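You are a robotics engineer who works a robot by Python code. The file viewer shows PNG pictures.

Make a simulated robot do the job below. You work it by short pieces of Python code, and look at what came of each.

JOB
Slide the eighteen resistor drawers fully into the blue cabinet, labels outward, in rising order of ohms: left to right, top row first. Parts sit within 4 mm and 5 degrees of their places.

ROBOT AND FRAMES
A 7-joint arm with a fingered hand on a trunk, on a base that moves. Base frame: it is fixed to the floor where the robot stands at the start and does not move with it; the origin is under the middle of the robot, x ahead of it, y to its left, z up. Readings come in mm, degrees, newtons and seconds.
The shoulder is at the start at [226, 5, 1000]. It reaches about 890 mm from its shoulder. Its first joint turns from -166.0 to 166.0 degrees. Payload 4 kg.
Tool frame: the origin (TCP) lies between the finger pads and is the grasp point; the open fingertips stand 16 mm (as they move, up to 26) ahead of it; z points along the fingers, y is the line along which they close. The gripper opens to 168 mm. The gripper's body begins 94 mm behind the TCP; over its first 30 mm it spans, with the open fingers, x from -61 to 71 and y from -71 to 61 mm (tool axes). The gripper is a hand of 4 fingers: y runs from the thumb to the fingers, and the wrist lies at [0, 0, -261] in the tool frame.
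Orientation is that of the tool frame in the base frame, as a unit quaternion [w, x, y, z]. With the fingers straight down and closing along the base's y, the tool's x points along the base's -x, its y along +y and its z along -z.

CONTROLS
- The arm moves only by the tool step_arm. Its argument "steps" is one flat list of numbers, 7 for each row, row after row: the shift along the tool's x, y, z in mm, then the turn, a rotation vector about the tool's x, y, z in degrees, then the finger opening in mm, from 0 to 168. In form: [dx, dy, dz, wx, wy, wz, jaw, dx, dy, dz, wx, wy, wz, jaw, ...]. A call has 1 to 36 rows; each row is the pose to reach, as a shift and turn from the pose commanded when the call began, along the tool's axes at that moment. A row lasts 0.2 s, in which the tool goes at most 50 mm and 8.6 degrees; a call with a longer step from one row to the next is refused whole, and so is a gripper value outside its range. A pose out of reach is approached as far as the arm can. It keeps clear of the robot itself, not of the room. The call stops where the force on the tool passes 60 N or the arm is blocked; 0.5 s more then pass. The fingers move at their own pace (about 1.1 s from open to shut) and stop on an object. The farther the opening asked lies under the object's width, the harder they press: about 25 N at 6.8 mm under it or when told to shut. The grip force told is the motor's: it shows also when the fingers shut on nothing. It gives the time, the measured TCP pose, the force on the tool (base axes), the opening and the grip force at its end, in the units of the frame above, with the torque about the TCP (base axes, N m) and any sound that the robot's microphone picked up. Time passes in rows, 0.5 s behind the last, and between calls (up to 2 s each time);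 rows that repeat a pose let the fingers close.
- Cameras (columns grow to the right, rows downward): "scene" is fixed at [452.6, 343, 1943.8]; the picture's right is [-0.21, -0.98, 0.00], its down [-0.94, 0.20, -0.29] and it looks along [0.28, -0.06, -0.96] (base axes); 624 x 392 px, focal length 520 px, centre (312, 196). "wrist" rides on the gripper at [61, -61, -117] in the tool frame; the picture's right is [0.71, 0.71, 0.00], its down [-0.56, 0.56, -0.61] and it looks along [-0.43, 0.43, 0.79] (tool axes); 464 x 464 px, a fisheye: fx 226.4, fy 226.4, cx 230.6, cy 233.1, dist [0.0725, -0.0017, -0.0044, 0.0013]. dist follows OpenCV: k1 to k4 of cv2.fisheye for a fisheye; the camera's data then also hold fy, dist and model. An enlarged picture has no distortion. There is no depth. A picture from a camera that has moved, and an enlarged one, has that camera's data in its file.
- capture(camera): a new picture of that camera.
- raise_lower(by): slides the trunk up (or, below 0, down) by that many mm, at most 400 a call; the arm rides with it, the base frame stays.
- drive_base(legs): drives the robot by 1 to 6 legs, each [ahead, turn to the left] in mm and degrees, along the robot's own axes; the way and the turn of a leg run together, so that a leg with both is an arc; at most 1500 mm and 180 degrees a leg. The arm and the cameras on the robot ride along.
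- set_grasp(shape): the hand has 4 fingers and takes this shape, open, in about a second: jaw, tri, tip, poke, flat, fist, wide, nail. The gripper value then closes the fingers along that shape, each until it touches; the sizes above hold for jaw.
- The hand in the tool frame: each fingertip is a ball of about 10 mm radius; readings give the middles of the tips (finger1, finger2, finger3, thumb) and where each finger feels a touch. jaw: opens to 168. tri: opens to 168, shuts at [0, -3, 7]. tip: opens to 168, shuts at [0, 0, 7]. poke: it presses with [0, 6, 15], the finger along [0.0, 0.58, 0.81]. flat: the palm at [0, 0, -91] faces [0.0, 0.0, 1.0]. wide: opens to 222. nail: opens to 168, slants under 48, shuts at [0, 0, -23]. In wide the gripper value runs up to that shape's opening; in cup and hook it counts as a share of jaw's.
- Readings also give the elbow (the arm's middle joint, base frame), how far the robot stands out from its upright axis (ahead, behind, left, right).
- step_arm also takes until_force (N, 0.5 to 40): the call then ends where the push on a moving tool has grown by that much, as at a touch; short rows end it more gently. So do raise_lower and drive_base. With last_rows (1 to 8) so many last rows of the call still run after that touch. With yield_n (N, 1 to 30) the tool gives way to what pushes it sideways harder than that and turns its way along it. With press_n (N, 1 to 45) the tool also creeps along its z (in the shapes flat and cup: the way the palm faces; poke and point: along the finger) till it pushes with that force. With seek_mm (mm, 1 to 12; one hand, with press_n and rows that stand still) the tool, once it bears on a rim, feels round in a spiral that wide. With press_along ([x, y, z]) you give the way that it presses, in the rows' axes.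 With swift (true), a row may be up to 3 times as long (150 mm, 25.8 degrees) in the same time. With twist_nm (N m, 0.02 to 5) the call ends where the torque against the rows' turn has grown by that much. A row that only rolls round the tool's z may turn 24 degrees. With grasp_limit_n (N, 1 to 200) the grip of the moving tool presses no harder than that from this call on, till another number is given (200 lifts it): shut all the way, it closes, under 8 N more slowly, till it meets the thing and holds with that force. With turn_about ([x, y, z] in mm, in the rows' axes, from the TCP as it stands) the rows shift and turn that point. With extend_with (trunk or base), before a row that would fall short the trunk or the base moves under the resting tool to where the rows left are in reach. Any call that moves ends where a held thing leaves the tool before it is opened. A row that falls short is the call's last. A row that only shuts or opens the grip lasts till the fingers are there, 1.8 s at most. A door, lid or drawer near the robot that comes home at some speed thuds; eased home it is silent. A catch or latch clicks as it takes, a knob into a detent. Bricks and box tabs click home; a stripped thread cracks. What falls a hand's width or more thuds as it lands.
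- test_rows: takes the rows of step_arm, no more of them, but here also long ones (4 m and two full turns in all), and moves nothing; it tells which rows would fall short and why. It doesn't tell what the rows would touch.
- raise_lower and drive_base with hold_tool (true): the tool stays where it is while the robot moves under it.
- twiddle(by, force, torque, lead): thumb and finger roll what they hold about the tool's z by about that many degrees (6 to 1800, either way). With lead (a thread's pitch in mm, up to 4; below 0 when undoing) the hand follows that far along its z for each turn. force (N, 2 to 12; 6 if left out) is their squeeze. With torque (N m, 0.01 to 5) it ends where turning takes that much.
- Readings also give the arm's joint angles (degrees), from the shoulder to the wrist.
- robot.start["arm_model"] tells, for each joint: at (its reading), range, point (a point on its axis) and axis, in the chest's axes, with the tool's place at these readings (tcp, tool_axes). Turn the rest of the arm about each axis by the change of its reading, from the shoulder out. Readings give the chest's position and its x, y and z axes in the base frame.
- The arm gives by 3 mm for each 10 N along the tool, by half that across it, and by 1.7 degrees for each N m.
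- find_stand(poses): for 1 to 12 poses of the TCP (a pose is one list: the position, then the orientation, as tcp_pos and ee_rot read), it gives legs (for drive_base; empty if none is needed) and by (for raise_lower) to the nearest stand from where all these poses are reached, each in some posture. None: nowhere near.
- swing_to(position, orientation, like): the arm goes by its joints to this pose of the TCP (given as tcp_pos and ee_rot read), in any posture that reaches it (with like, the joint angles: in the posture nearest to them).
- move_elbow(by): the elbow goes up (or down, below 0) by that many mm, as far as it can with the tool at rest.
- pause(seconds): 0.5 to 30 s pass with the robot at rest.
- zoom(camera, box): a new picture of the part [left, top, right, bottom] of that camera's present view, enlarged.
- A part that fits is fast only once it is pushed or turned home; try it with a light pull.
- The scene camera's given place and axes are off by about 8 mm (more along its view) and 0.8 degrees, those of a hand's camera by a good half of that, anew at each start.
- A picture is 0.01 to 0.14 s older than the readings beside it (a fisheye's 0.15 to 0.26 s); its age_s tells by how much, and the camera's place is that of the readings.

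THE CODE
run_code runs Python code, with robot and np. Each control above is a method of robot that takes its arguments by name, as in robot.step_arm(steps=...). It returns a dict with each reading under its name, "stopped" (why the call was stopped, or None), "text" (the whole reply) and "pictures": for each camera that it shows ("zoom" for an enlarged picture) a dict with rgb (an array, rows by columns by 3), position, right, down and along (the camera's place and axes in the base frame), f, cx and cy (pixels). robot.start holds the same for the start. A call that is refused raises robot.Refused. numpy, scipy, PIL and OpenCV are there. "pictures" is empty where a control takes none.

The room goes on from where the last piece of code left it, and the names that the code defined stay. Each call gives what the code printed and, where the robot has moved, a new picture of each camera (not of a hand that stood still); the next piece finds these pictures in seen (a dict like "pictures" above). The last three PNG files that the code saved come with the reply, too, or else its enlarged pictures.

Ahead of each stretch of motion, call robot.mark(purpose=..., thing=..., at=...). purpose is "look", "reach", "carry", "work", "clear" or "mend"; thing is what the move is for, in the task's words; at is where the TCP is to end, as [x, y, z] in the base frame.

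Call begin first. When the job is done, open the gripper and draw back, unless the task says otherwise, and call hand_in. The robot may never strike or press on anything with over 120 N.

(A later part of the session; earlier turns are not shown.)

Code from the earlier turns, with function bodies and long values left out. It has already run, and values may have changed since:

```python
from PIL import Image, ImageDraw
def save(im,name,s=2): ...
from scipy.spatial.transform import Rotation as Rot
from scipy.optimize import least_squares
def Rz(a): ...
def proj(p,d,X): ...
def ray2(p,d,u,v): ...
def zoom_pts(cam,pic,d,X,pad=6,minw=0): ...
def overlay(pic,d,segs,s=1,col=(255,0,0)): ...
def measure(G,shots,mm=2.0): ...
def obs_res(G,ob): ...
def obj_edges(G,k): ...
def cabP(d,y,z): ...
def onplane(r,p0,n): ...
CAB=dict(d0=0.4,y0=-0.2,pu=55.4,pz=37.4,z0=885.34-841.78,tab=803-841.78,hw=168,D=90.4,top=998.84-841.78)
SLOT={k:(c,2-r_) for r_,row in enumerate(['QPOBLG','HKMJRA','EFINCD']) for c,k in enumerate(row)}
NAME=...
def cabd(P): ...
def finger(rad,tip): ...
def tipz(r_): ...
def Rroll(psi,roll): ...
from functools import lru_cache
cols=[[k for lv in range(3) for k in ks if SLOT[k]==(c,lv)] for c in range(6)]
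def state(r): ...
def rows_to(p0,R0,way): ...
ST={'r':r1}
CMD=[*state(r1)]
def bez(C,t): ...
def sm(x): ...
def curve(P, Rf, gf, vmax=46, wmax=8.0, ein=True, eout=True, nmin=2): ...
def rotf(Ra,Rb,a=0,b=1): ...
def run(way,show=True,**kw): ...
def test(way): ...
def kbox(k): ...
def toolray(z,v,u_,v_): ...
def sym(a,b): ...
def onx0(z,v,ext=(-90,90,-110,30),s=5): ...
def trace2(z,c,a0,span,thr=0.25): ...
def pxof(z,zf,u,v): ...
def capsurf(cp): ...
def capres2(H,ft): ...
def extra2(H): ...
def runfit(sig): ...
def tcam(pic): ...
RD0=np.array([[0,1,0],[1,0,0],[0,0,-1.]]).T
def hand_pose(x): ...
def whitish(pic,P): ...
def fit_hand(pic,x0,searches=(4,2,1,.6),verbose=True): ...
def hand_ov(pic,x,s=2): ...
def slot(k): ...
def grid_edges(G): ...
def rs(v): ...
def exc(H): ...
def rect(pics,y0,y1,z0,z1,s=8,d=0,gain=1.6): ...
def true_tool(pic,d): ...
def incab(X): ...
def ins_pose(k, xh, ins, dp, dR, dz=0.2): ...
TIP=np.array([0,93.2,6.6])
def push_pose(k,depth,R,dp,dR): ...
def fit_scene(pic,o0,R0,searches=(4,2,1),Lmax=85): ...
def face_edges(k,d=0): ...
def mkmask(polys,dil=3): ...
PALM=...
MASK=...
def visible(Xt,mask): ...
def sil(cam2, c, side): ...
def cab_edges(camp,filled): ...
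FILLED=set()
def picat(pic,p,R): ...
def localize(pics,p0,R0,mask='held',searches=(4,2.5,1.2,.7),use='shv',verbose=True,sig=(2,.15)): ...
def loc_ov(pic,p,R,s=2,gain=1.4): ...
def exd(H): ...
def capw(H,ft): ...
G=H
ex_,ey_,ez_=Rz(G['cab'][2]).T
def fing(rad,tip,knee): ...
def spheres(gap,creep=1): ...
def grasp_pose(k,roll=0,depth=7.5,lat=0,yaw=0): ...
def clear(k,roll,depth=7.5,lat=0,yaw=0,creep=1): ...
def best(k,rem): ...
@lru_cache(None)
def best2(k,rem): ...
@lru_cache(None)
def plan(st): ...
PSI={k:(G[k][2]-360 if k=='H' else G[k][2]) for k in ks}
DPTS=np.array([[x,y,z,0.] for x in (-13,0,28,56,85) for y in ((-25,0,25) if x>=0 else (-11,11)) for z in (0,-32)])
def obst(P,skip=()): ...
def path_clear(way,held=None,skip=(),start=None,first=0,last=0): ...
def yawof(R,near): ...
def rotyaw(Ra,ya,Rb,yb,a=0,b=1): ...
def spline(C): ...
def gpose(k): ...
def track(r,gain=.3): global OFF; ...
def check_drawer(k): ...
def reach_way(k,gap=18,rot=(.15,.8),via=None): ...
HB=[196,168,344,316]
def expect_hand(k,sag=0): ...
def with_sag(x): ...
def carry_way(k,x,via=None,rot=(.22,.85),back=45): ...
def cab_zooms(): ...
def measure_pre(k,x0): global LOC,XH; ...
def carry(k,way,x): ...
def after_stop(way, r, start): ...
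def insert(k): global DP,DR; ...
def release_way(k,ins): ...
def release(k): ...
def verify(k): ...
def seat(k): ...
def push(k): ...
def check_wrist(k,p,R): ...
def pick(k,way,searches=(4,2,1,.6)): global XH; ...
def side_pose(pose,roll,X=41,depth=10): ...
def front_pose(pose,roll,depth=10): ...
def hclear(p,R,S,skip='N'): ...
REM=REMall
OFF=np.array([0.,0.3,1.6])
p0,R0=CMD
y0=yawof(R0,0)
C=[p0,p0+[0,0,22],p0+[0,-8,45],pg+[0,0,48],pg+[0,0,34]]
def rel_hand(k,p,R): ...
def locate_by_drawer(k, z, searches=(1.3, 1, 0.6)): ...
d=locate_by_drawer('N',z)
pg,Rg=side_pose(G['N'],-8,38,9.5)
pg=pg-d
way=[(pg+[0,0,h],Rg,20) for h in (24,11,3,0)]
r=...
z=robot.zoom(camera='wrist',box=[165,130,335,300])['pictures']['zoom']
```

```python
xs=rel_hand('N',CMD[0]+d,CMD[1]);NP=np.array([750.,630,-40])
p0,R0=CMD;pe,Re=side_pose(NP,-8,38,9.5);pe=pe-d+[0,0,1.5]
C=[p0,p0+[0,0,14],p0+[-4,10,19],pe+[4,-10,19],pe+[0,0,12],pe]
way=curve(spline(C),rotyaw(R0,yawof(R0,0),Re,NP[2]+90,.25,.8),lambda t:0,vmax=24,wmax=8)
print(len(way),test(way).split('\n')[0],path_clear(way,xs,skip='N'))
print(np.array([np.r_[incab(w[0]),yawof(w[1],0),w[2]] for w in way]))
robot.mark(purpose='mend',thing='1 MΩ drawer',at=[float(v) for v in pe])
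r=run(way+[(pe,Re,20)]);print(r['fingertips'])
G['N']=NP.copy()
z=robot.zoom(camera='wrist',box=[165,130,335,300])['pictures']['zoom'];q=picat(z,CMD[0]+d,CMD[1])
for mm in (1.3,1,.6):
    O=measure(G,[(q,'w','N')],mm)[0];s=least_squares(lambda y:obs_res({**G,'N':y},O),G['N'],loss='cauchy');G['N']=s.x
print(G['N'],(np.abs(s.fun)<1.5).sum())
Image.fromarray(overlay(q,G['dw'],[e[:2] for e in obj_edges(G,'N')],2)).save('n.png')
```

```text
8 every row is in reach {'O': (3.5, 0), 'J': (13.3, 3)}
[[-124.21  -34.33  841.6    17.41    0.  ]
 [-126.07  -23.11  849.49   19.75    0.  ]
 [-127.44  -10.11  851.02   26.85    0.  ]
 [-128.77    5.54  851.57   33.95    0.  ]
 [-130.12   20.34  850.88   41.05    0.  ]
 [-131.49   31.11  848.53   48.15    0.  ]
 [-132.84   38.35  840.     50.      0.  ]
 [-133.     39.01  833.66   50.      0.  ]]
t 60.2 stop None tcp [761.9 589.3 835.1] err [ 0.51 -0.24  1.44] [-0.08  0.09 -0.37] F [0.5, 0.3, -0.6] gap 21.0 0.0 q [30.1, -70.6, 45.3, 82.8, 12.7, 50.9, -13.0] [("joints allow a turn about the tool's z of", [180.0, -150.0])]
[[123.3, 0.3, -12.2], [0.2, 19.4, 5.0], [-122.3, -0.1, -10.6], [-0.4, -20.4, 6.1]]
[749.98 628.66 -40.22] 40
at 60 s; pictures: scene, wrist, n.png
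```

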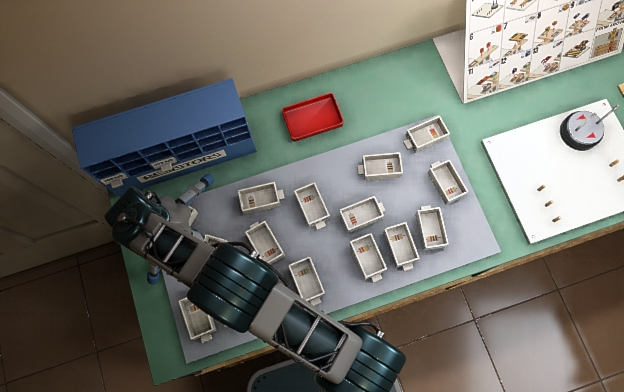

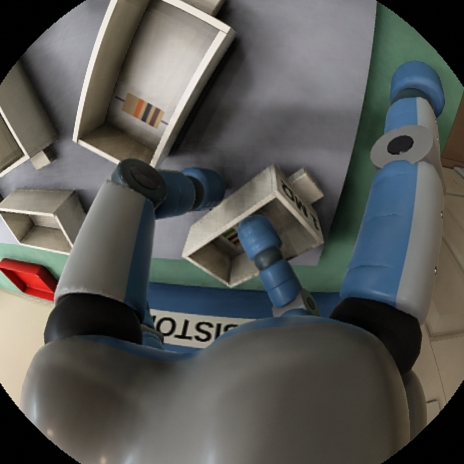

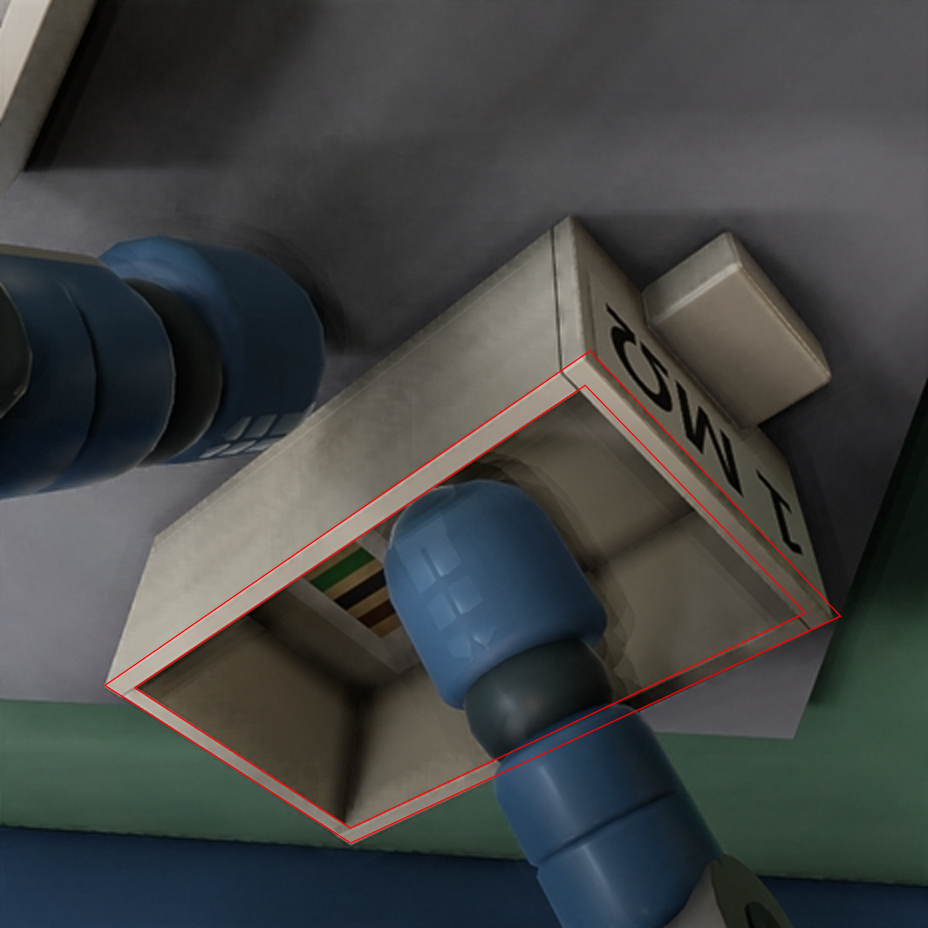

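```python
def grasp_pose(k,roll=0,depth=9,lat=0,yaw=0):
    R=Rroll(G[k][2]+yaw,roll);c=np.r_[G[k][:2],G['zt']]+Rz(G[k][2])@np.array([1.5,lat,-depth])
    return c-R@np.array([0,.7,6.3]),R
PSI['N']=G['N'][2]
OPT=[(ro,la,yw,de) for ro in (0,-3,3,-5,5,-7,7,-8.5,8.5) for la in (0,-3,3) for yw in (0,-3,3) for de in (10,8.5)]
CL={(k,o):clear(k,o[0],o[3],o[1],o[2]) for k in REM for o in OPT}
@lru_cache(None)
def best2(k,rem):
    b=None
    for o in OPT:
        c=min([v for j,v in CL[k,o].items() if j in rem or j=='cab']+[12,CL[k,o]['mat']+2])
        sc=min(c,6)-abs(o[0])*0.2-abs(o[1])*.3-abs(o[2])*.7-(10-o[3])*.6
        if b is None or sc>b[0]+1e-9: b=(sc,o,c)
    return b
near={k:{j for (kk,o),d_ in CL.items() if kk==k for j,v in d_.items() if v<12} for k in REM}
@lru_cache(None)
def plan(st):
    if sum(st)==18: return (0,())
    rem={k for c in range(6) for k in cols[c][st[c]:]};o=None
    for c in range(6):
        if st[c]==3 or (sum(st)==2 and c!=3): continue
        k=cols[c][st[c]];b=best2(k,frozenset((rem-{k})&near[k]));s2=list(st);s2[c]+=1
        v,seq=plan(tuple(s2));v=v+(6-min(b[0],6))**2+0.01*st[c]*(18-sum(st))
        if o is None or v<o[0]: o=(v,((k,b[1],round(float(b[-1]),1)),)+seq)
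    return o
v,SEQ=plan((1,0,1,0,0,0));print(v)
for s_ in SEQ: print(s_,SLOT[s_[0]])
ORDER=[s_[0] for s_ in SEQ];GOPT={s_[0]:s_[1] for s_ in SEQ}
def gpose(k):
    ro,la,yw,de=GOPT[k];return grasp_pose(k,ro,de,la,yw)
def expect_hand(k,sag=0):
    pg,Rg=gpose(k);ro,la,yw,de=GOPT[k];Rd=Rz(G[k][2]+yw*.7)
    o=np.array([0,.7,6.3])+Rg.T@Rd@np.array([-1.5,-la,de]);R=Rg.T@Rd@Rot.from_euler('y',sag,degrees=True).as_matrix()
    return np.r_[o,np.degrees(Rot.from_matrix(RD0.T@R).as_rotvec())]
OFF=np.array([.6,-.3,1.2])
p0,R0=CMD;pg,Rg=gpose('N');pg=pg-d
C=[p0,p0+[0,0,25],p0+[0,0,46],pg+[0,0,50],pg+[0,0,34]]
way=[(p0+[0,0,9],R0,20)]+curve(spline([p0+[0,0,9]]+C[1:]),rotyaw(R0,yawof(R0,0),Rg,G['N'][2],.25,.95),lambda t:20,vmax=22,wmax=8.3,ein=False,eout=False)
way+=[(pg+[0,0,h],Rg,20) for h in (24,11,3,0)]
print(len(way),test(way).split('\n')[0],path_clear(way))
print(np.array([np.r_[incab(w[0]),yawof(w[1],0),w[2]] for w in way]))
```

```text
72.86873355025661
('N', (-3, 0, 0, 10), 6.9) (3, 0)
('D', (-7, 0, 3, 10), 2.9) (5, 0)
('F', (-7, 0, 0, 10), 6.9) (1, 0)
('C', (8.5, 0, 0, 10), 5.8) (4, 0)
('M', (0, 0, 0, 10), 12.0) (2, 1)
('R', (0, 0, 0, 10), 10.5) (4, 1)
('A', (-7, 0, 0, 10), 7.3) (5, 1)
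('J', (0, 0, 0, 10), 12.0) (3, 1)
('K', (7, 0, 0, 8.5), 4.1) (1, 1)
('G', (-3, 0, 0, 10), 6.7) (5, 2)
('L', (-7, 0, 0, 10), 6.9) (4, 2)
('H', (0, 0, 0, 10), 12.0) (0, 1)
('Q', (0, 0, 0, 10), 12.0) (0, 2)
('P', (0, 0, 0, 10), 12.0) (1, 2)
('O', (0, 0, 0, 10), 12.0) (2, 2)
('B', (0, 0, 0, 10), 12.0) (3, 2)
17 every row is in reach {'J': (7.9, 16), 'N': (3.4, 14)}
[[-133.     39.01  842.66   50.     20.  ]
 [-133.23   40.42  863.02   49.22   20.  ]
 [-133.46   41.77  866.84   40.94   20.  ]
 [-133.8    43.79  870.16   32.66   20.  ]
 [-134.28   46.6   873.     24.38   20.  ]
 [-134.91   50.34  875.36   16.1    20.  ]
 [-135.7    55.    877.21    7.82   20.  ]
 [-136.58   60.21  878.4    -0.45   20.  ]
 [-137.49   65.58  878.78   -8.73   20.  ]
 [-138.35   70.71  878.18  -17.01   20.  ]
 [-139.11   75.19  876.46  -25.29   20.  ]
 [-139.69   78.63  873.46  -33.57   20.  ]
 [-140.09   80.97  865.71  -40.22   20.  ]
 [-140.09   80.97  855.71  -40.22   20.  ]
 [-140.09   80.97  842.71  -40.22   20.  ]
 [-140.09   80.97  834.71  -40.22   20.  ]
 [-140.09   80.97  831.71  -40.22   20.  ]]
at 60 s; pictures: scene, wrist
```

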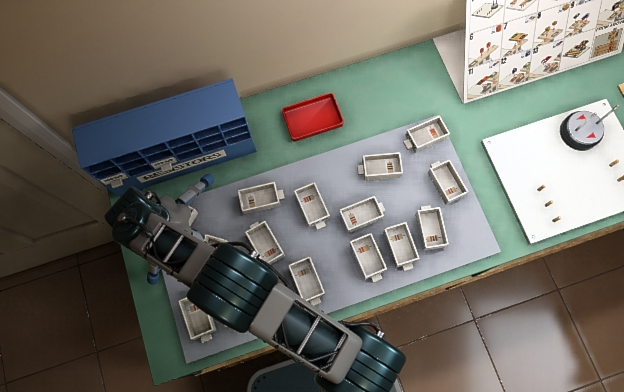

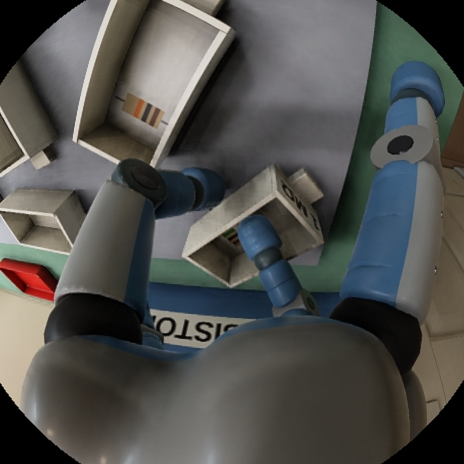

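```python
def pick(k,way,purpose='reach'):
    global XH
    pg,Rg,_=way[-1]
    robot.mark(purpose=purpose,thing=NAME[k]+' drawer',at=[float(v) for v in pg])
    r=run(way+[(pg,Rg,0)],grasp_limit_n=12);track(r);print(r['fingertips'])
    z=robot.zoom(camera='wrist',box=HB)['pictures']['zoom'];e=expect_hand(k,1);print('expected',e);ST['z']=z
    if 'touch' not in r: return 0
    XH,n=fit_hand(z,e);save(hand_ov(z,XH),'h.png',1);return n
pick('N',way,'mend')
x=with_sag(XH);way=carry_way('N',x);print(len(way),test(way).split('\n')[0],path_clear(way,x,skip='N'))
print(np.array([np.r_[incab(w[0]),yawof(w[1],0),w[2]] for w in way]))
```

```text
t 65.4 stop None tcp [751.  630.9 833.1] err [1.68 0.57 1.39] [-0.11  0.23  0.02] F [-0.8, 0.9, 1.0] gap 6.4 11.7 q [24.3, -62.2, 49.3, 74.4, 0.5, 59.5, 83.9] [('touch', [None, [0.3, 0.5, 6.2], None, [-0.5, -12.7, 17.0]]), ("joints allow a turn about the tool's z of", [90.0, -250.0])]
[[113.2, 0.1, -3.5], [0.1, 6.0, 2.9], [-114.1, -0.4, -4.2], [0.2, -12.7, 6.3]]
expected [-0.52 -0.8  -3.69  3.    1.    0.03]
in hand [  47.72 -126.51  -83.33   60.71  -14.63   10.24] n 7 inl 6 med 0.09
15 would fall short: row 5, 6, 7, 8, 9, 10, 11, 12, 13, 14, 15 (row 5: the arm can't take that pose from this posture; short by 8.0 mm and 3.0 degrees; no clear posture reaches the last pose from here; it does with the base 300.0 mm ahead and 0.0 to the left; it does with the tool turned by [21.0, -13.0, 17.0] degrees about the base axes; with extend_with the robot looks for a place from which the rows are in reach) {'J': (-1.6, 0), 'cab': (-66.2, 12), 'tab20': (9.0, 14)}
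[[-140.09   80.97  850.4   -40.22    0.  ]
 [-140.09   80.97  885.7   -40.22    0.  ]
 [-139.56   79.62  900.34  -36.87    0.  ]
 [-136.69   72.39  908.69  -33.15    0.  ]
 [-129.52   54.28  913.78  -29.49    0.  ]
 [-117.5    23.91  915.44  -25.9     0.  ]
 [-102.58  -13.79  914.41  -22.42    0.  ]
 [ -87.31  -52.32  911.68  -19.17    0.  ]
 [ -71.54  -90.33  907.92  -15.87    0.  ]
 [ -55.73 -122.46  904.17  -12.55    0.  ]
 [ -40.52 -142.9   901.62   -9.3     0.  ]
 [ -18.6  -153.25  900.32   -8.64    0.  ]
 [  -6.17 -153.77  900.25   -8.64    0.  ]
 [  -2.77 -153.77  900.25   -8.64    0.  ]
 [  -2.17 -153.77  900.25   -8.64    0.  ]]
at 65 s; pictures: scene, wrist, h.png
```

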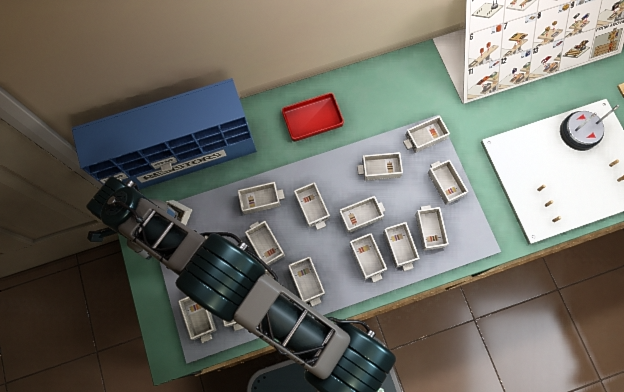

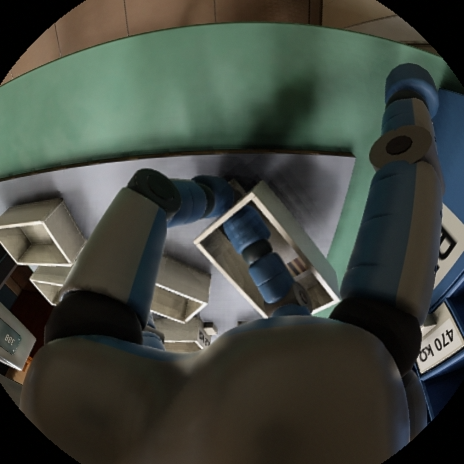

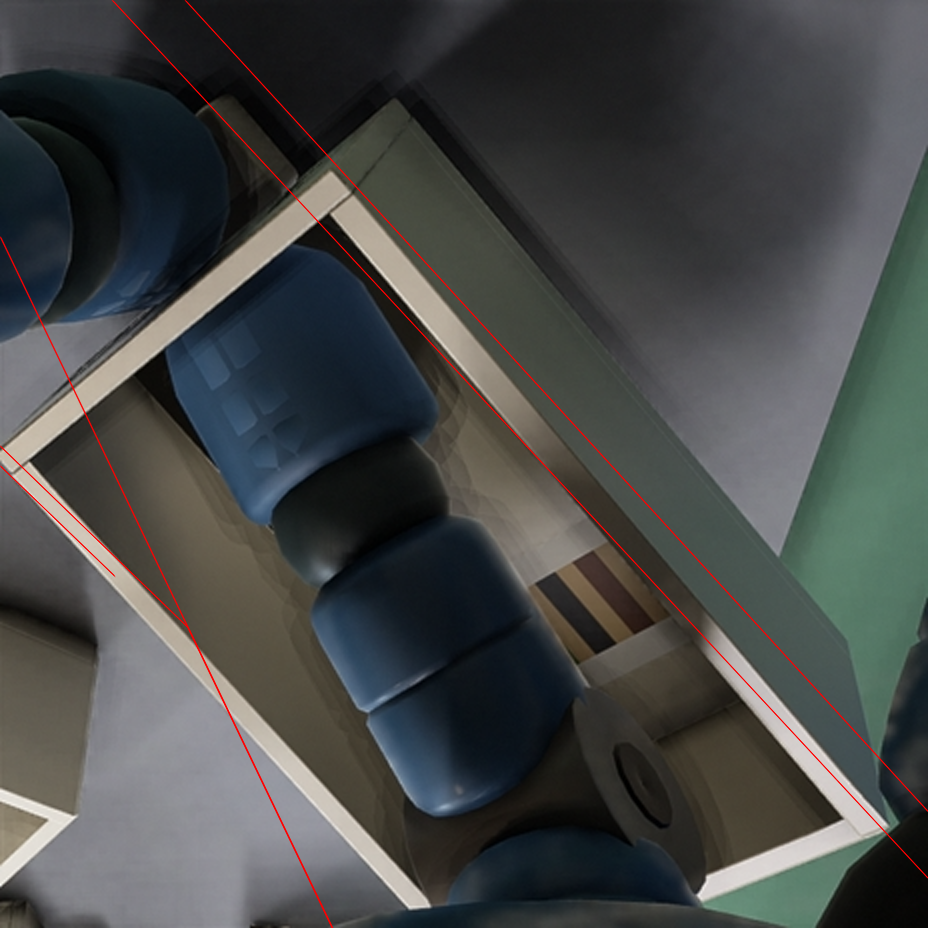

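```python
z=robot.zoom(camera='wrist',box=[170,150,360,335])['pictures']['zoom'];z0=ST['z'];pc=tcam(z0)
cor=[((0,25,0),(331,170)),((0,-25,0),(-4,450)),((85,25,0),(888,827)),((0,25,-32),(397,97)),((85,25,-32),(848,640)),((3,22,0),(330,212)),((82,22,0),(843,820))]
def f(y):
    o,R=hand_pose(y);return np.concatenate([proj(pc,G['dw'],R@np.array(a,float)+o)[0]-np.array(b)/2 for a,b in cor])
s=least_squares(f,[0,-5,-5,0,-25,0]);print(s.x,np.abs(s.fun).max())
xr,n=fit_hand(z,s.x,(1.5,1,.6));save(hand_ov(z,xr),'h.png',1)
o,R=hand_pose(xr);p,Rt=CMD[0]+[1.5,0,1.2],CMD[1]
for nm,a in {'face top':(0,0,0),'face bottom':(0,0,-32),'tab end top':(-13,0,-25),'tab end bottom':(-13,0,-32),'back bottom':(85,0,-32)}.items():
    t=R@np.array(a,float)+o;print(nm,'tool',t,'above mat',round((Rt@t+p)[2]-(G['zt']-32),1))
for t in ST['r']['fingertips'][1::2]+[ST['r']['touch'][1],ST['r']['touch'][3]]: print('in drawer frame',R.T@(np.array(t)-o))
print(ST['r']['text'])
```

```text
[ -0.24  -9.02  -4.05   3.81 -21.07   0.72] 1.122097443713244
in hand [ -0.42  -8.95  -4.36   2.27 -21.64   0.67] n 145 inl 145 med 0.2
face top tool [-0.42 -8.95 -4.36] above mat 33.6
face bottom tool [ 0.89  2.84 25.36] above mat 3.9
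tab end top tool [  0.55 -11.82  23.65] above mat 5.6
tab end bottom tool [ 0.84 -9.24 30.16] above mat -0.9
back bottom tool [ 1.23 81.84 -6.  ] above mat 35.2
in drawer frame [ 11.22  -0.03 -12.27]
in drawer frame [-7.42  0.3  -8.54]
in drawer frame [  4.89   0.15 -13.32]
in drawer frame [-11.37  -0.79 -18.45]
t: 65.4
tcp_pos: [751.0, 630.9, 833.1]
ee_rot: [0.011, 0.907, 0.421, -0.026]
ft_force: [-0.8, 0.9, 1.0]
wrist_torque: [0.0, 0.01, -0.01]
finger_gap: 6.4
finger_force: 11.7
shape: tip
fingertips: [[113.2, 0.1, -3.5], [0.1, 6.0, 2.9], [-114.1, -0.4, -4.2], [0.2, -12.7, 6.3]]
touch: [-, [0.3, 0.5, 6.2], -, [-0.5, -12.7, 17.0]]
joint angles: [24.3, -62.2, 49.3, 74.4, 0.5, 59.5, 83.9]
elbow: [573.7, 461.7, 1224.5]
joints allow a turn about the tool's z of: [90.0, -250.0]
trunk travel left (down, up): [-564.0, 26.0]
robot x, y, heading: [193.5, 351.5, 6.0]
stands out: [679.0, 262.0, 338.0, 267.0]
chest position: [195.6, 353.3, 1078.0]
chest axes: [[0.9943, 0.1062, 0.0001], [-0.1062, 0.9943, -0.0001], [-0.0001, 0.0001, 1.0]]
at 65 s; pictures: h.png
```

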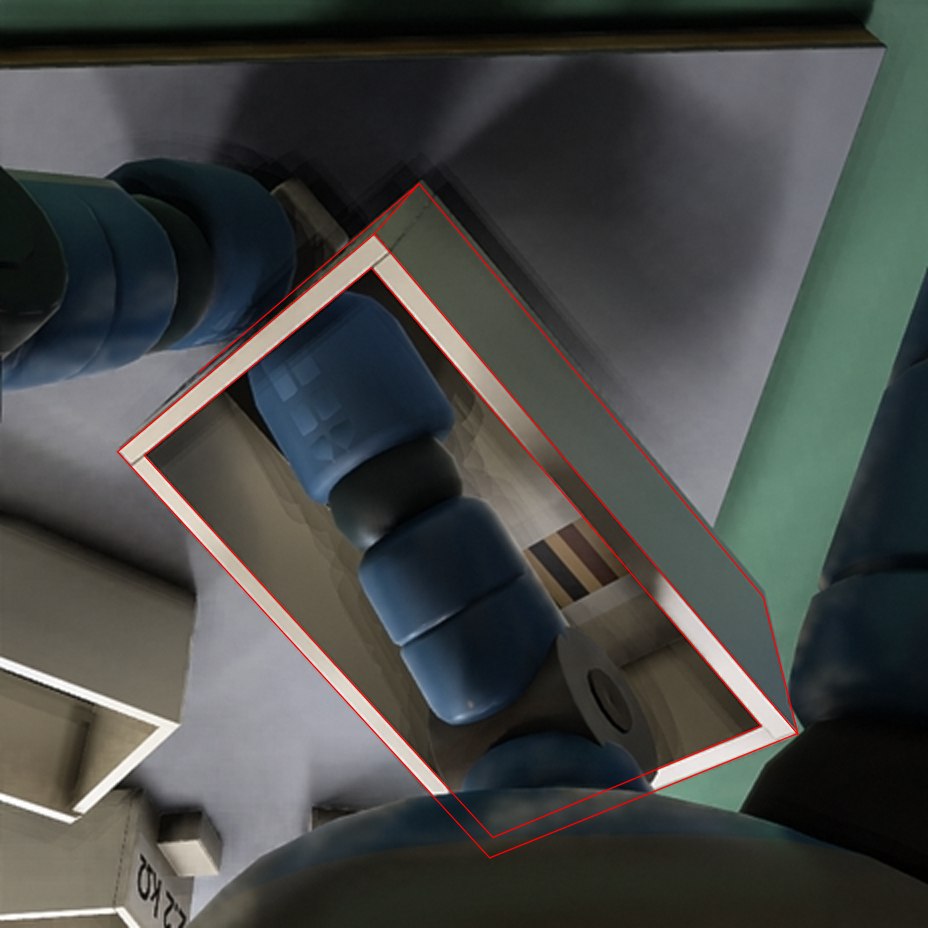

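```python
p0,R0=CMD
robot.mark(purpose='mend',thing='1 MΩ drawer',at=[float(v) for v in p0+[0,0,3]])
r=run([(p0+[0,0,h],R0,g) for h,g in ((.5,4),(1,8),(1.7,12),(2.4,16),(3,20),(3,20))]);print(r['fingertips'])
z=robot.zoom(camera='wrist',box=HB)['pictures']['zoom']
e=rel_hand('N',CMD[0]+[1.5,-1,1.2],CMD[1]);print(e)
xr,n=fit_hand(z,e,(5,3,1.5,1,.6));save(hand_ov(z,xr),'h.png',1)
```

```text
t 67.5 stop None tcp [750.1 629.3 835.5] err [ 0.78 -1.03  0.79] [-0.16  0.08  0.02] F [-0.3, 0.8, -1.6] gap 18.7 0.0 q [24.3, -62.4, 48.8, 74.5, 0.6, 59.8, 83.9] [("joints allow a turn about the tool's z of", [90.0, -250.0])]
[[122.6, 0.8, -12.9], [0.1, 18.9, 6.5], [-122.7, 0.3, -12.7], [-0.2, -18.9, 6.6]]
[-1.04 -0.2   0.28  3.    0.   -0.  ]
in hand [ 0.07 -2.98  0.56  2.38  0.56  0.01] n 152 inl 151 med 0.24
at 68 s; pictures: scene, wrist, h.png
```

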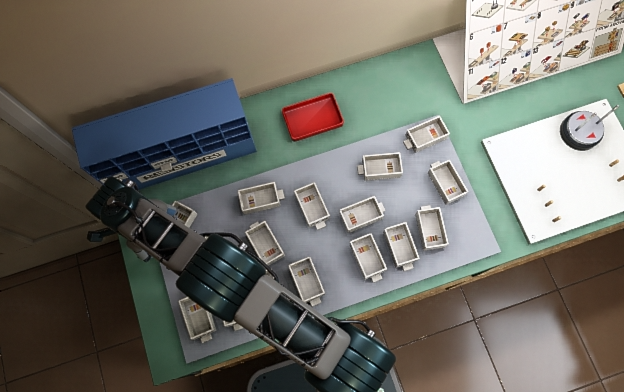

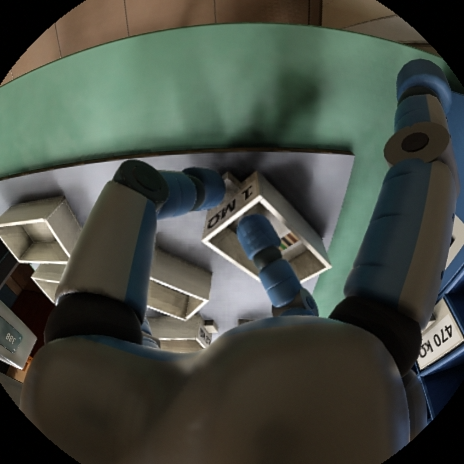

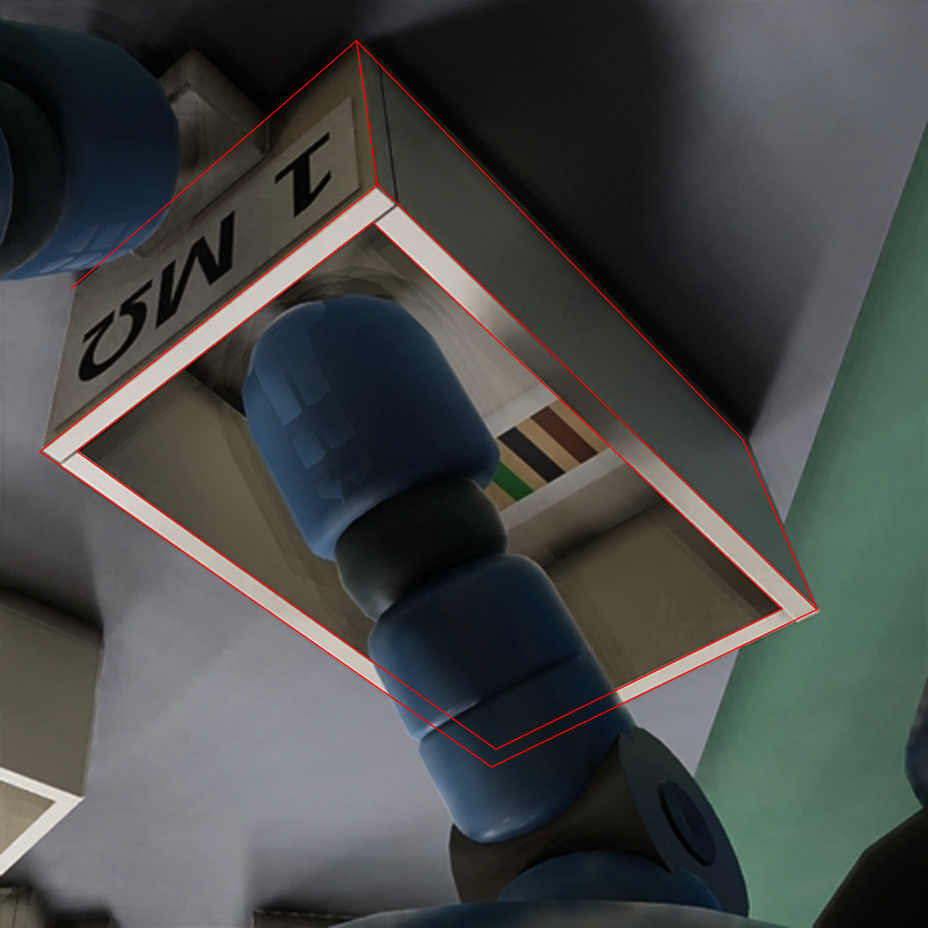

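```python
o,R=hand_pose(xr)
print('tab root top',R.T@(onplane(ray2(tcam(z),G['dw'],268/2,150/2),o,R[:,0])-o))
DEPTH=6.0
def centre_on(x,lat=0):
    # shift of the tool (tool axes) that puts the pinch on the wall, DEPTH under the rim
    o,R=hand_pose(x);return o+R@np.array([1.5,lat,-DEPTH])-np.array([0,.6,6.3])
sh=centre_on(xr);print(sh)
p0,R0=CMD;pg=p0+R0@sh
robot.mark(purpose='mend',thing='1 MΩ drawer',at=[float(v) for v in pg])
r=run([(pg,R0,20),(pg,R0,0)],grasp_limit_n=12);print(r['fingertips'])
z=robot.zoom(camera='wrist',box=HB)['pictures']['zoom']
XH,n=fit_hand(z,np.r_[xr[:3]-sh,xr[3:]]);save(hand_ov(z,XH),'h.png',1)
```

```text
tab root top [  0.    10.99 -24.28]
[ 0.32 -2.14  0.27]
t 69.2 stop None tcp [748.3 632.3 837.4] err [0.42 0.35 2.98] [-0.11  0.23 -0.09] F [0.2, -0.3, -0.5] gap 0.0 12.2 q [24.1, -62.4, 48.9, 74.6, 0.6, 59.7, 84.1] [('touch', [None, [0.7, 3.5, 5.7], None, [0.2, -0.2, 5.7]]), ("joints allow a turn about the tool's z of", [90.0, -250.0])]
[[114.0, -0.6, -4.4], [-0.1, 9.2, 5.6], [-114.6, -0.1, -5.4], [-0.1, -7.3, 5.8]]
in hand [-0.4  -0.28 -0.49  2.56  1.07  0.04] n 140 inl 139 med 0.21
at 69 s; pictures: scene, wrist, h.png
```

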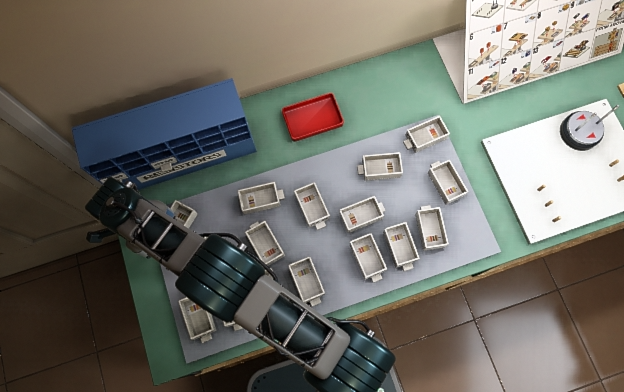

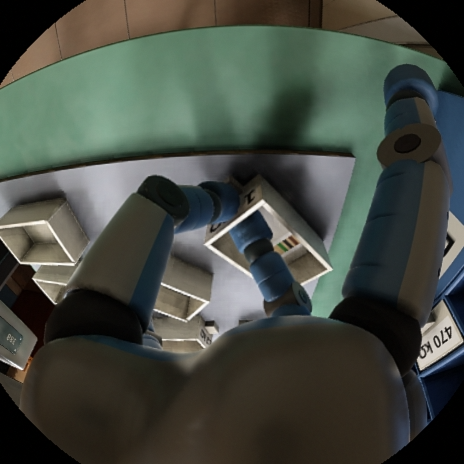

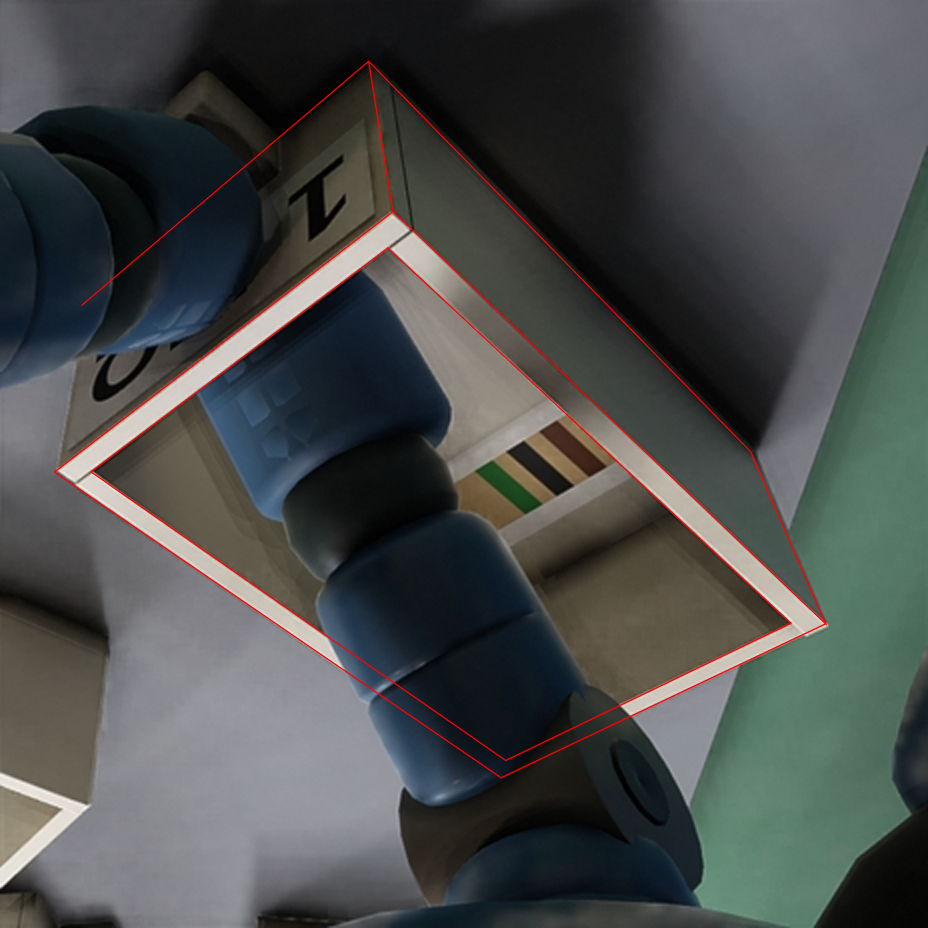

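```python
def carry_way(k,x,via=None,rot=(.22,.85),back=45):
    p0,R0=CMD;pe,Re=ins_pose(k,x,-12,OFF,np.eye(3));zt=max(G['zt']+76,pe[2]-30)
    a=np.r_[p0[:2],zt];b=pe-ex_*back
    C=[p0,p0+[0,0,30],p0+[0,0,58],a]+([np.array(v,float) for v in via] if via else [(a+b)/2+[0,0,4]])+[b,pe-ex_*18,pe-ex_*4]
    way=curve(spline(C),rotyaw(R0,yawof(R0,PSI[k]),Re,yawof(Re,0),*rot),lambda t:0,vmax=45,wmax=8.2)
    return way+[(pe-ex_*.6,Re,0),(pe,Re,0)]
OFF=np.array([0.,-.3,1.2])
x=with_sag(XH);way=carry_way('N',x,rot=(.25,.8),back=30);pc_=path_clear(way,x,skip='N');print(len(way),test(way).split('\n')[0],pc_)
print(np.array([np.r_[incab(w[0]),yawof(w[1],0),w[2]] for w in way]))
if min(v[0] for v in pc_.values())>4: carry('N',way,x)
```

```text
12 every row is in reach {'J': (-0.2, 0), 'cab': (11.7, 11)}
[[-141.32   82.74  853.27  -40.22    0.  ]
 [-141.32   82.74  888.86  -40.22    0.  ]
 [-141.02   80.5   903.67  -33.78    0.  ]
 [-139.82   71.52  909.95  -26.16    0.  ]
 [-137.39   53.42  913.33  -18.55    0.  ]
 [-134.25   30.07  914.43  -10.93    0.  ]
 [-130.86    6.28  913.96   -3.32    0.  ]
 [-126.61  -13.12  912.85    4.3     0.  ]
 [-113.14  -26.51  911.9     6.87    0.  ]
 [-100.59  -26.97  911.87    6.87    0.  ]
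 [ -97.19  -26.97  911.87    6.87    0.  ]
 [ -96.59  -26.97  911.87    6.87    0.  ]]
at 69 s; pictures: scene, wrist
```

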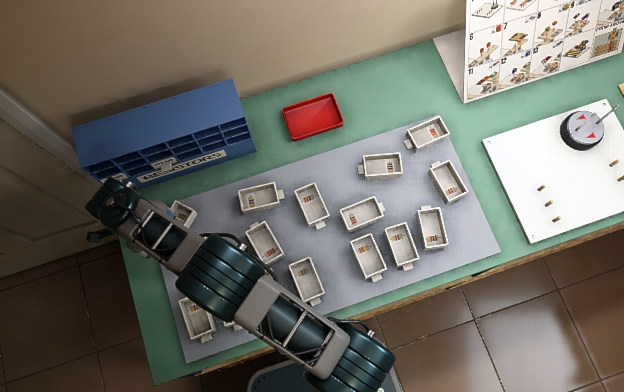

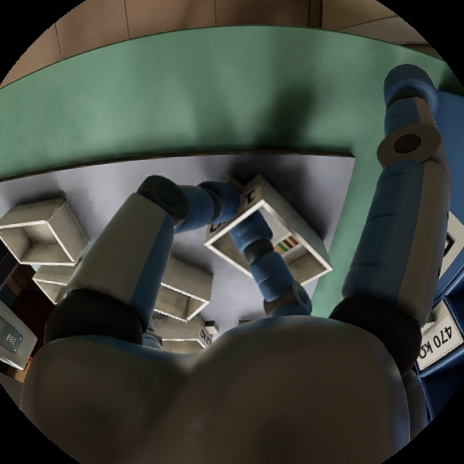

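```python
def path_clear(way,held=None,skip=(),start=None):
    W=[(start or (CMD[0],CMD[1],ST['r']['finger_gap']))]+list(way);worst={}
    for i,(a,b) in enumerate(zip(W[:-1],W[1:])):
        for t in (.5,1):
            p=a[0]+(b[0]-a[0])*t+OFF;R=rotf(a[1],b[1])(t);g=max(a[2],b[2])
            if held is None: S=np.vstack(spheres(g,0))
            else:
                rr=max(97,114-6.3*(.3+.2*(i+t)));zz=np.interp(rr,[97,106,114],[5,1.2,-3.6])
                o,Rd=hand_pose(held);S=np.vstack(list(spheres(0,0)[1:])+[fing([s,0,0],(rr,zz+2),None) for s in (1,-1)]+[np.c_[DPTS[:,:3]@Rd.T+o,DPTS[:,3]]])
            for j,d in obst(S[:,:3]@R.T+p,skip).items():
                v=float((d-S[:,3]).min())
                if j not in worst or v<worst[j][0]: worst[j]=(round(v,1),i)
    return {j:v for j,v in worst.items() if v[0]<15}
pc_=path_clear(way,x,skip='N');print(pc_)
if min(v[0] for v in pc_.values())>4: carry('N',way,x)
```

```text
{'J': (13.6, 0), 'cab': (11.7, 11)}
t 72.0 stop None tcp [805.7 529.  912.2] err [0.25 0.61 0.33] [-0.03 -0.17 -0.07] F [0.0, 0.2, -0.4] gap 0.0 11.6 q [34.2, -62.9, 39.0, 76.0, 8.4, 63.5, 20.5] [('touch', [None, [0.2, 3.6, 6.6], None, [0.1, -0.7, 6.6]]), ("joints allow a turn about the tool's z of", [150.0, -190.0])]
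in hand [-0.28 -0.14 -0.46  2.17  2.06 -0.12] n 107 inl 101 med 0.27
loc [ 0.26 -0.54 -0.46  0.01  0.01 -0.04] sd [0.86 0.75 0.71] {'d': (4, -1.43, 1.43), 's': (53, 0.02, 0.05), 'v': (14, 0.1, 0.2)}
back centre [-11.57  -0.65   0.46] tilt [-0.38 -0.71 -0.24] true-cmd [ 0.33 -0.57  0.48]
at 72 s; pictures: scene, wrist, h.png
```

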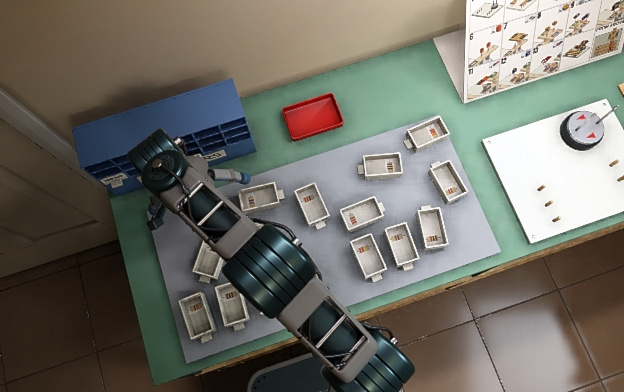

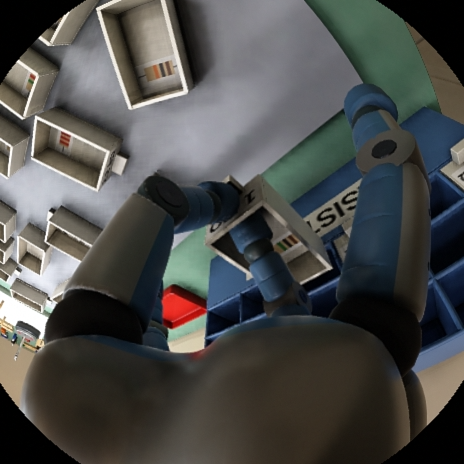

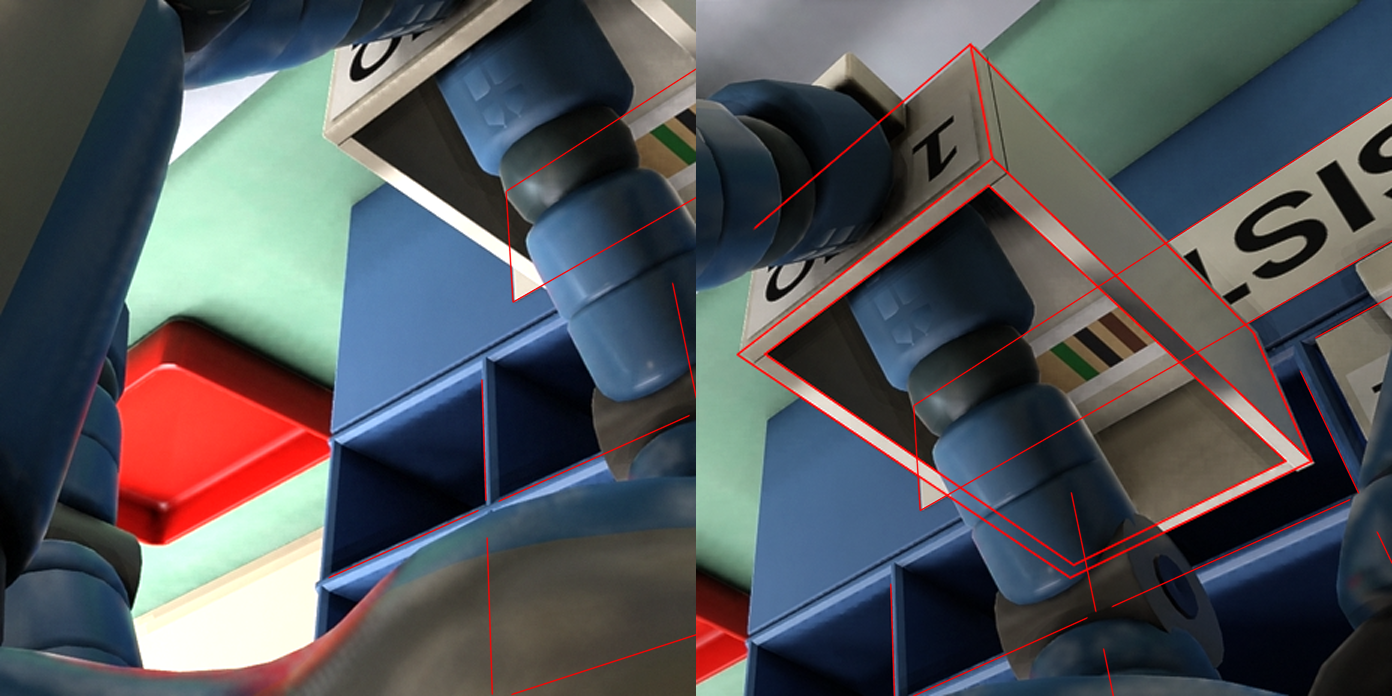

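```python
KEEP={'N':(cab_zooms(),LOC)}
seat('N')
```

```text
t 74.2 stop None tcp [842.1 533.7 913.8] err [0.18 0.7  1.14] [ 0.2  -0.15 -0.31] F [0.2, -0.1, 0.2] gap 0.0 11.7 q [28.8, -54.0, 44.4, 66.7, 7.2, 67.6, 17.9] [('touch', [None, [-0.8, 3.1, 5.6], None, [-0.2, -0.5, 6.4]]), ("joints allow a turn about the tool's z of", [150.0, -190.0])]
t 77.4 stop None tcp [728.6 520.3 904.2] err [-1.34  1.11  1.  ] [ 0.03 -0.09  0.13] F [0.7, -0.8, 0.2] gap 166.0 0.0 q [44.3, -76.9, 29.8, 93.2, 2.4, 54.7, 29.7] [("joints allow a turn about the tool's z of", [140.0, -200.0])]
t 82.0 stop stopped in row 21: the force on the tool changed by as much as was asked; the commanded pose now lies on the row's line, as far along as the tool got tcp [802.6 527.8 904.8] err [-4.58 -0.73  1.6 ] [ 0.05 -0.41 -0.04] F [-2.9, -0.1, 1.5] gap 167.8 0.0 q [36.1, -63.1, 38.6, 78.5, 2.6, 60.3, 23.8] [('touch', [None, [-0.9, 97.2, 13.6], None, None]), ("joints allow a turn about the tool's z of", [150.0, -190.0]), ('stopped in row 21', "the force on the tool changed by as much as was asked; the commanded pose now lies on the row's line, as far along as the tool got")]
loc [ 0.38 -0.32  1.24 -0.06 -0.05 -0.03] sd [0.7  0.37 0.5 ] {'d': (4, -1.11, 1.11), 's': (98, 0.07, 0.13), 'v': (19, 0.32, 0.42)}
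tip depth [-5.57 -0.41  5.06] true-cmd [ 0.71 -0.89  1.72]
at 82 s; pictures: scene, wrist, v.png
```

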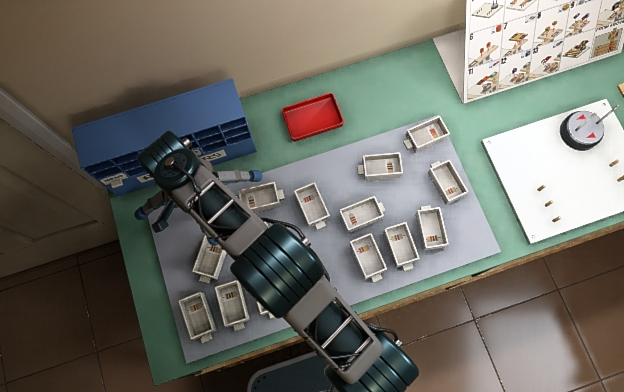

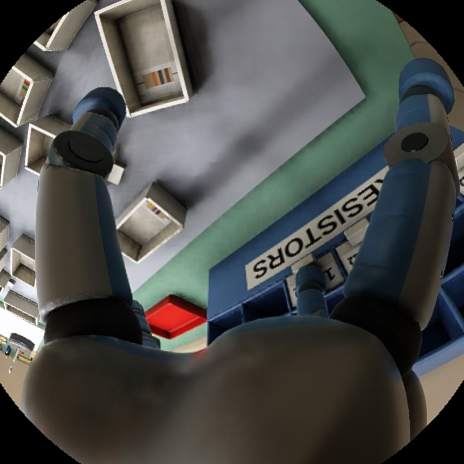

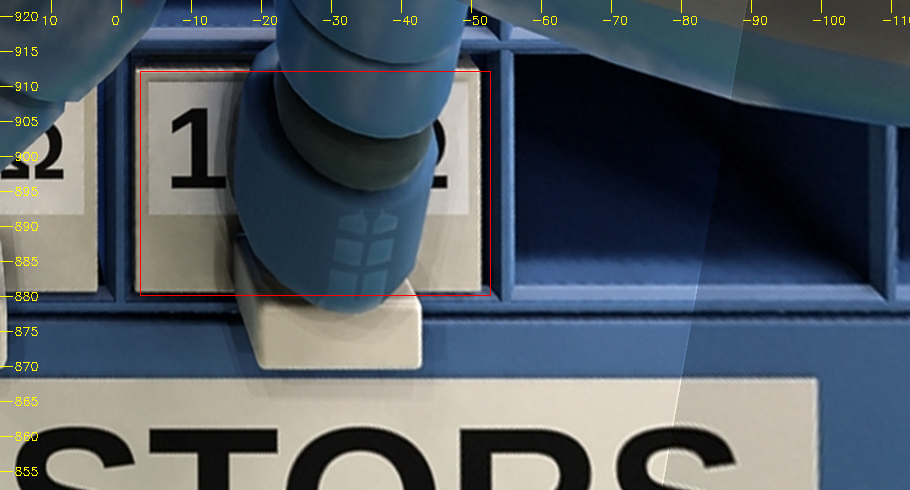

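```python
CAB.update(y0=0.3,pu=55.4);DEPTH=5.5
def push_pose(k,depth,R,dp,dR):
    ys,zs=slot(k);return cabP(depth,ys,zs-17.25+32-9.5)-(dR@R)@TIP-dp
F1c=[(343,88),(385,82),(402,105),(422,140),(433,180),(437,300),(425,352),(330,322),(338,296),(344,255),(360,168),(356,135)]
MASK['held']=mkmask([PALM,F1c,[(43,335),(60,295),(140,185),(155,174),(185,184),(215,178),(240,190),(240,215),(178,237),(162,300),(172,350)],[(230,225),(262,208),(280,250),(300,280),(311,298),(310,320),(263,322),(250,270)],[(203,246),(208,222),(232,174),(262,174),(322,235),(335,268),(286,292)]],1)
zs,L=KEEP['N'];FILLED.discard(SLOT['N'])
p,R,_=localize(zs,L[0],L[1],use='shvd')
Image.fromarray(rect([(picat(z,p,R),G['dw']) for z in zs],0,-190,790,930,s=7,gain=1.3)).save('n.png');FILLED.add(SLOT['N'])
OPT=[(ro,la,yw,9) for ro in (0,-3,3,-5,5,-7,7,-8.5,8.5) for la in (0,-3,3) for yw in (0,-3,3)]
CL={(k,o):clear(k,o[0],o[3],o[1],o[2]) for k in REM for o in OPT}
@lru_cache(None)
def best2(k,rem):
    b=None
    for o in OPT:
        c=min([v for j,v in CL[k,o].items() if j in rem or j=='cab']+[12,CL[k,o]['mat']+2])
        sc=min(c,6)-abs(o[0])*0.2-abs(o[1])*.3-abs(o[2])*.7
        if b is None or sc>b[0]+1e-9: b=(sc,o,c)
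    return b
@lru_cache(None)
def plan(st):
    if sum(st)==18: return (0,())
    rem={k for c in range(6) for k in cols[c][st[c]:]};o=None
    for c in range(6):
        if st[c]==3: continue
        k=cols[c][st[c]];b=best2(k,frozenset((rem-{k})&near[k]));s2=list(st);s2[c]+=1
        v,seq=plan(tuple(s2));v=v+(6-min(b[0],6))**2+0.01*st[c]*(18-sum(st))
        if o is None or v<o[0]: o=(v,((k,b[1],round(float(b[-1]),1)),)+seq)
    return o
v,SEQ=plan((1,0,1,1,0,0));print(v)
for s_ in SEQ: print(s_,SLOT[s_[0]],{j:round(v,1) for j,v in CL[s_[0],s_[1]].items() if v<8})
ORDER=[s_[0] for s_ in SEQ];GOPT={s_[0]:s_[1][:3]+(DEPTH,) for s_ in SEQ}
for k in 'OJABD': check_drawer(k)
```

```text
loc [ 0.22  0.16 -0.16 -0.02  0.02  0.01] sd [0.45 0.31 0.52] {'h': (2, 1.99, 1.99), 'd': (2, -1.32, 1.32), 's': (32, -0.05, 0.11), 'v': (15, -0.08, 0.1)}
67.75633459313747
('D', (-7, 0, 3, 9), 2.9) (5, 0) {'C': 2.9, 'F': 4.5, 'mat': 7.8}
('F', (-7, 0, 0, 9), 7.7) (1, 0) {'D': -11.0, 'E': -8.5, 'H': 7.7, 'mat': 7.8}
('C', (7, 0, 0, 9), 5.9) (4, 0) {'B': 5.9, 'D': -13.0, 'E': -6.5, 'mat': 7.8}
('M', (0, 0, 0, 9), 12.0) (2, 1) {}
('R', (0, 0, 0, 9), 11.0) (4, 1) {'M': -7.7}
('A', (-7, 0, 0, 9), 8.3) (5, 1) {'mat': 7.8}
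('J', (0, 0, 0, 9), 12.0) (3, 1) {'A': 0.6, 'C': -10.2}
('K', (7, 0, 0, 9), 3.6) (1, 1) {'J': -0.3, 'O': 3.7, 'P': 3.6, 'mat': 7.8}
('G', (-3, 0, 0, 9), 7.3) (5, 2) {'E': -6.9, 'F': -1.3, 'H': 7.3}
('L', (-7, 0, 0, 9), 7.7) (4, 2) {'G': -2.4, 'Q': 7.7, 'mat': 7.8}
('H', (0, 0, 0, 9), 12.0) (0, 1) {'I': 3.6, 'L': -10.2}
('Q', (0, 0, 0, 9), 12.0) (0, 2) {'L': -2.9}
('P', (0, 0, 0, 9), 12.0) (1, 2) {'K': -6.2, 'L': -10.2}
('O', (0, 0, 0, 9), 12.0) (2, 2) {'P': 1.8}
('B', (0, 0, 0, 9), 12.0) (3, 2) {'A': -0.3, 'C': -3.8}
O moved by [ 0.01 -0.05  0.01] inliers 40
J moved by [-0.03 -0.01  0.08] inliers 42
A moved by [0.   0.02 0.02] inliers 60
B moved by [ 0.01 -0.02 -0.01] inliers 58
D moved by [ 0.09 -0.9   1.18] inliers 4
at 82 s; pictures: n.png
```

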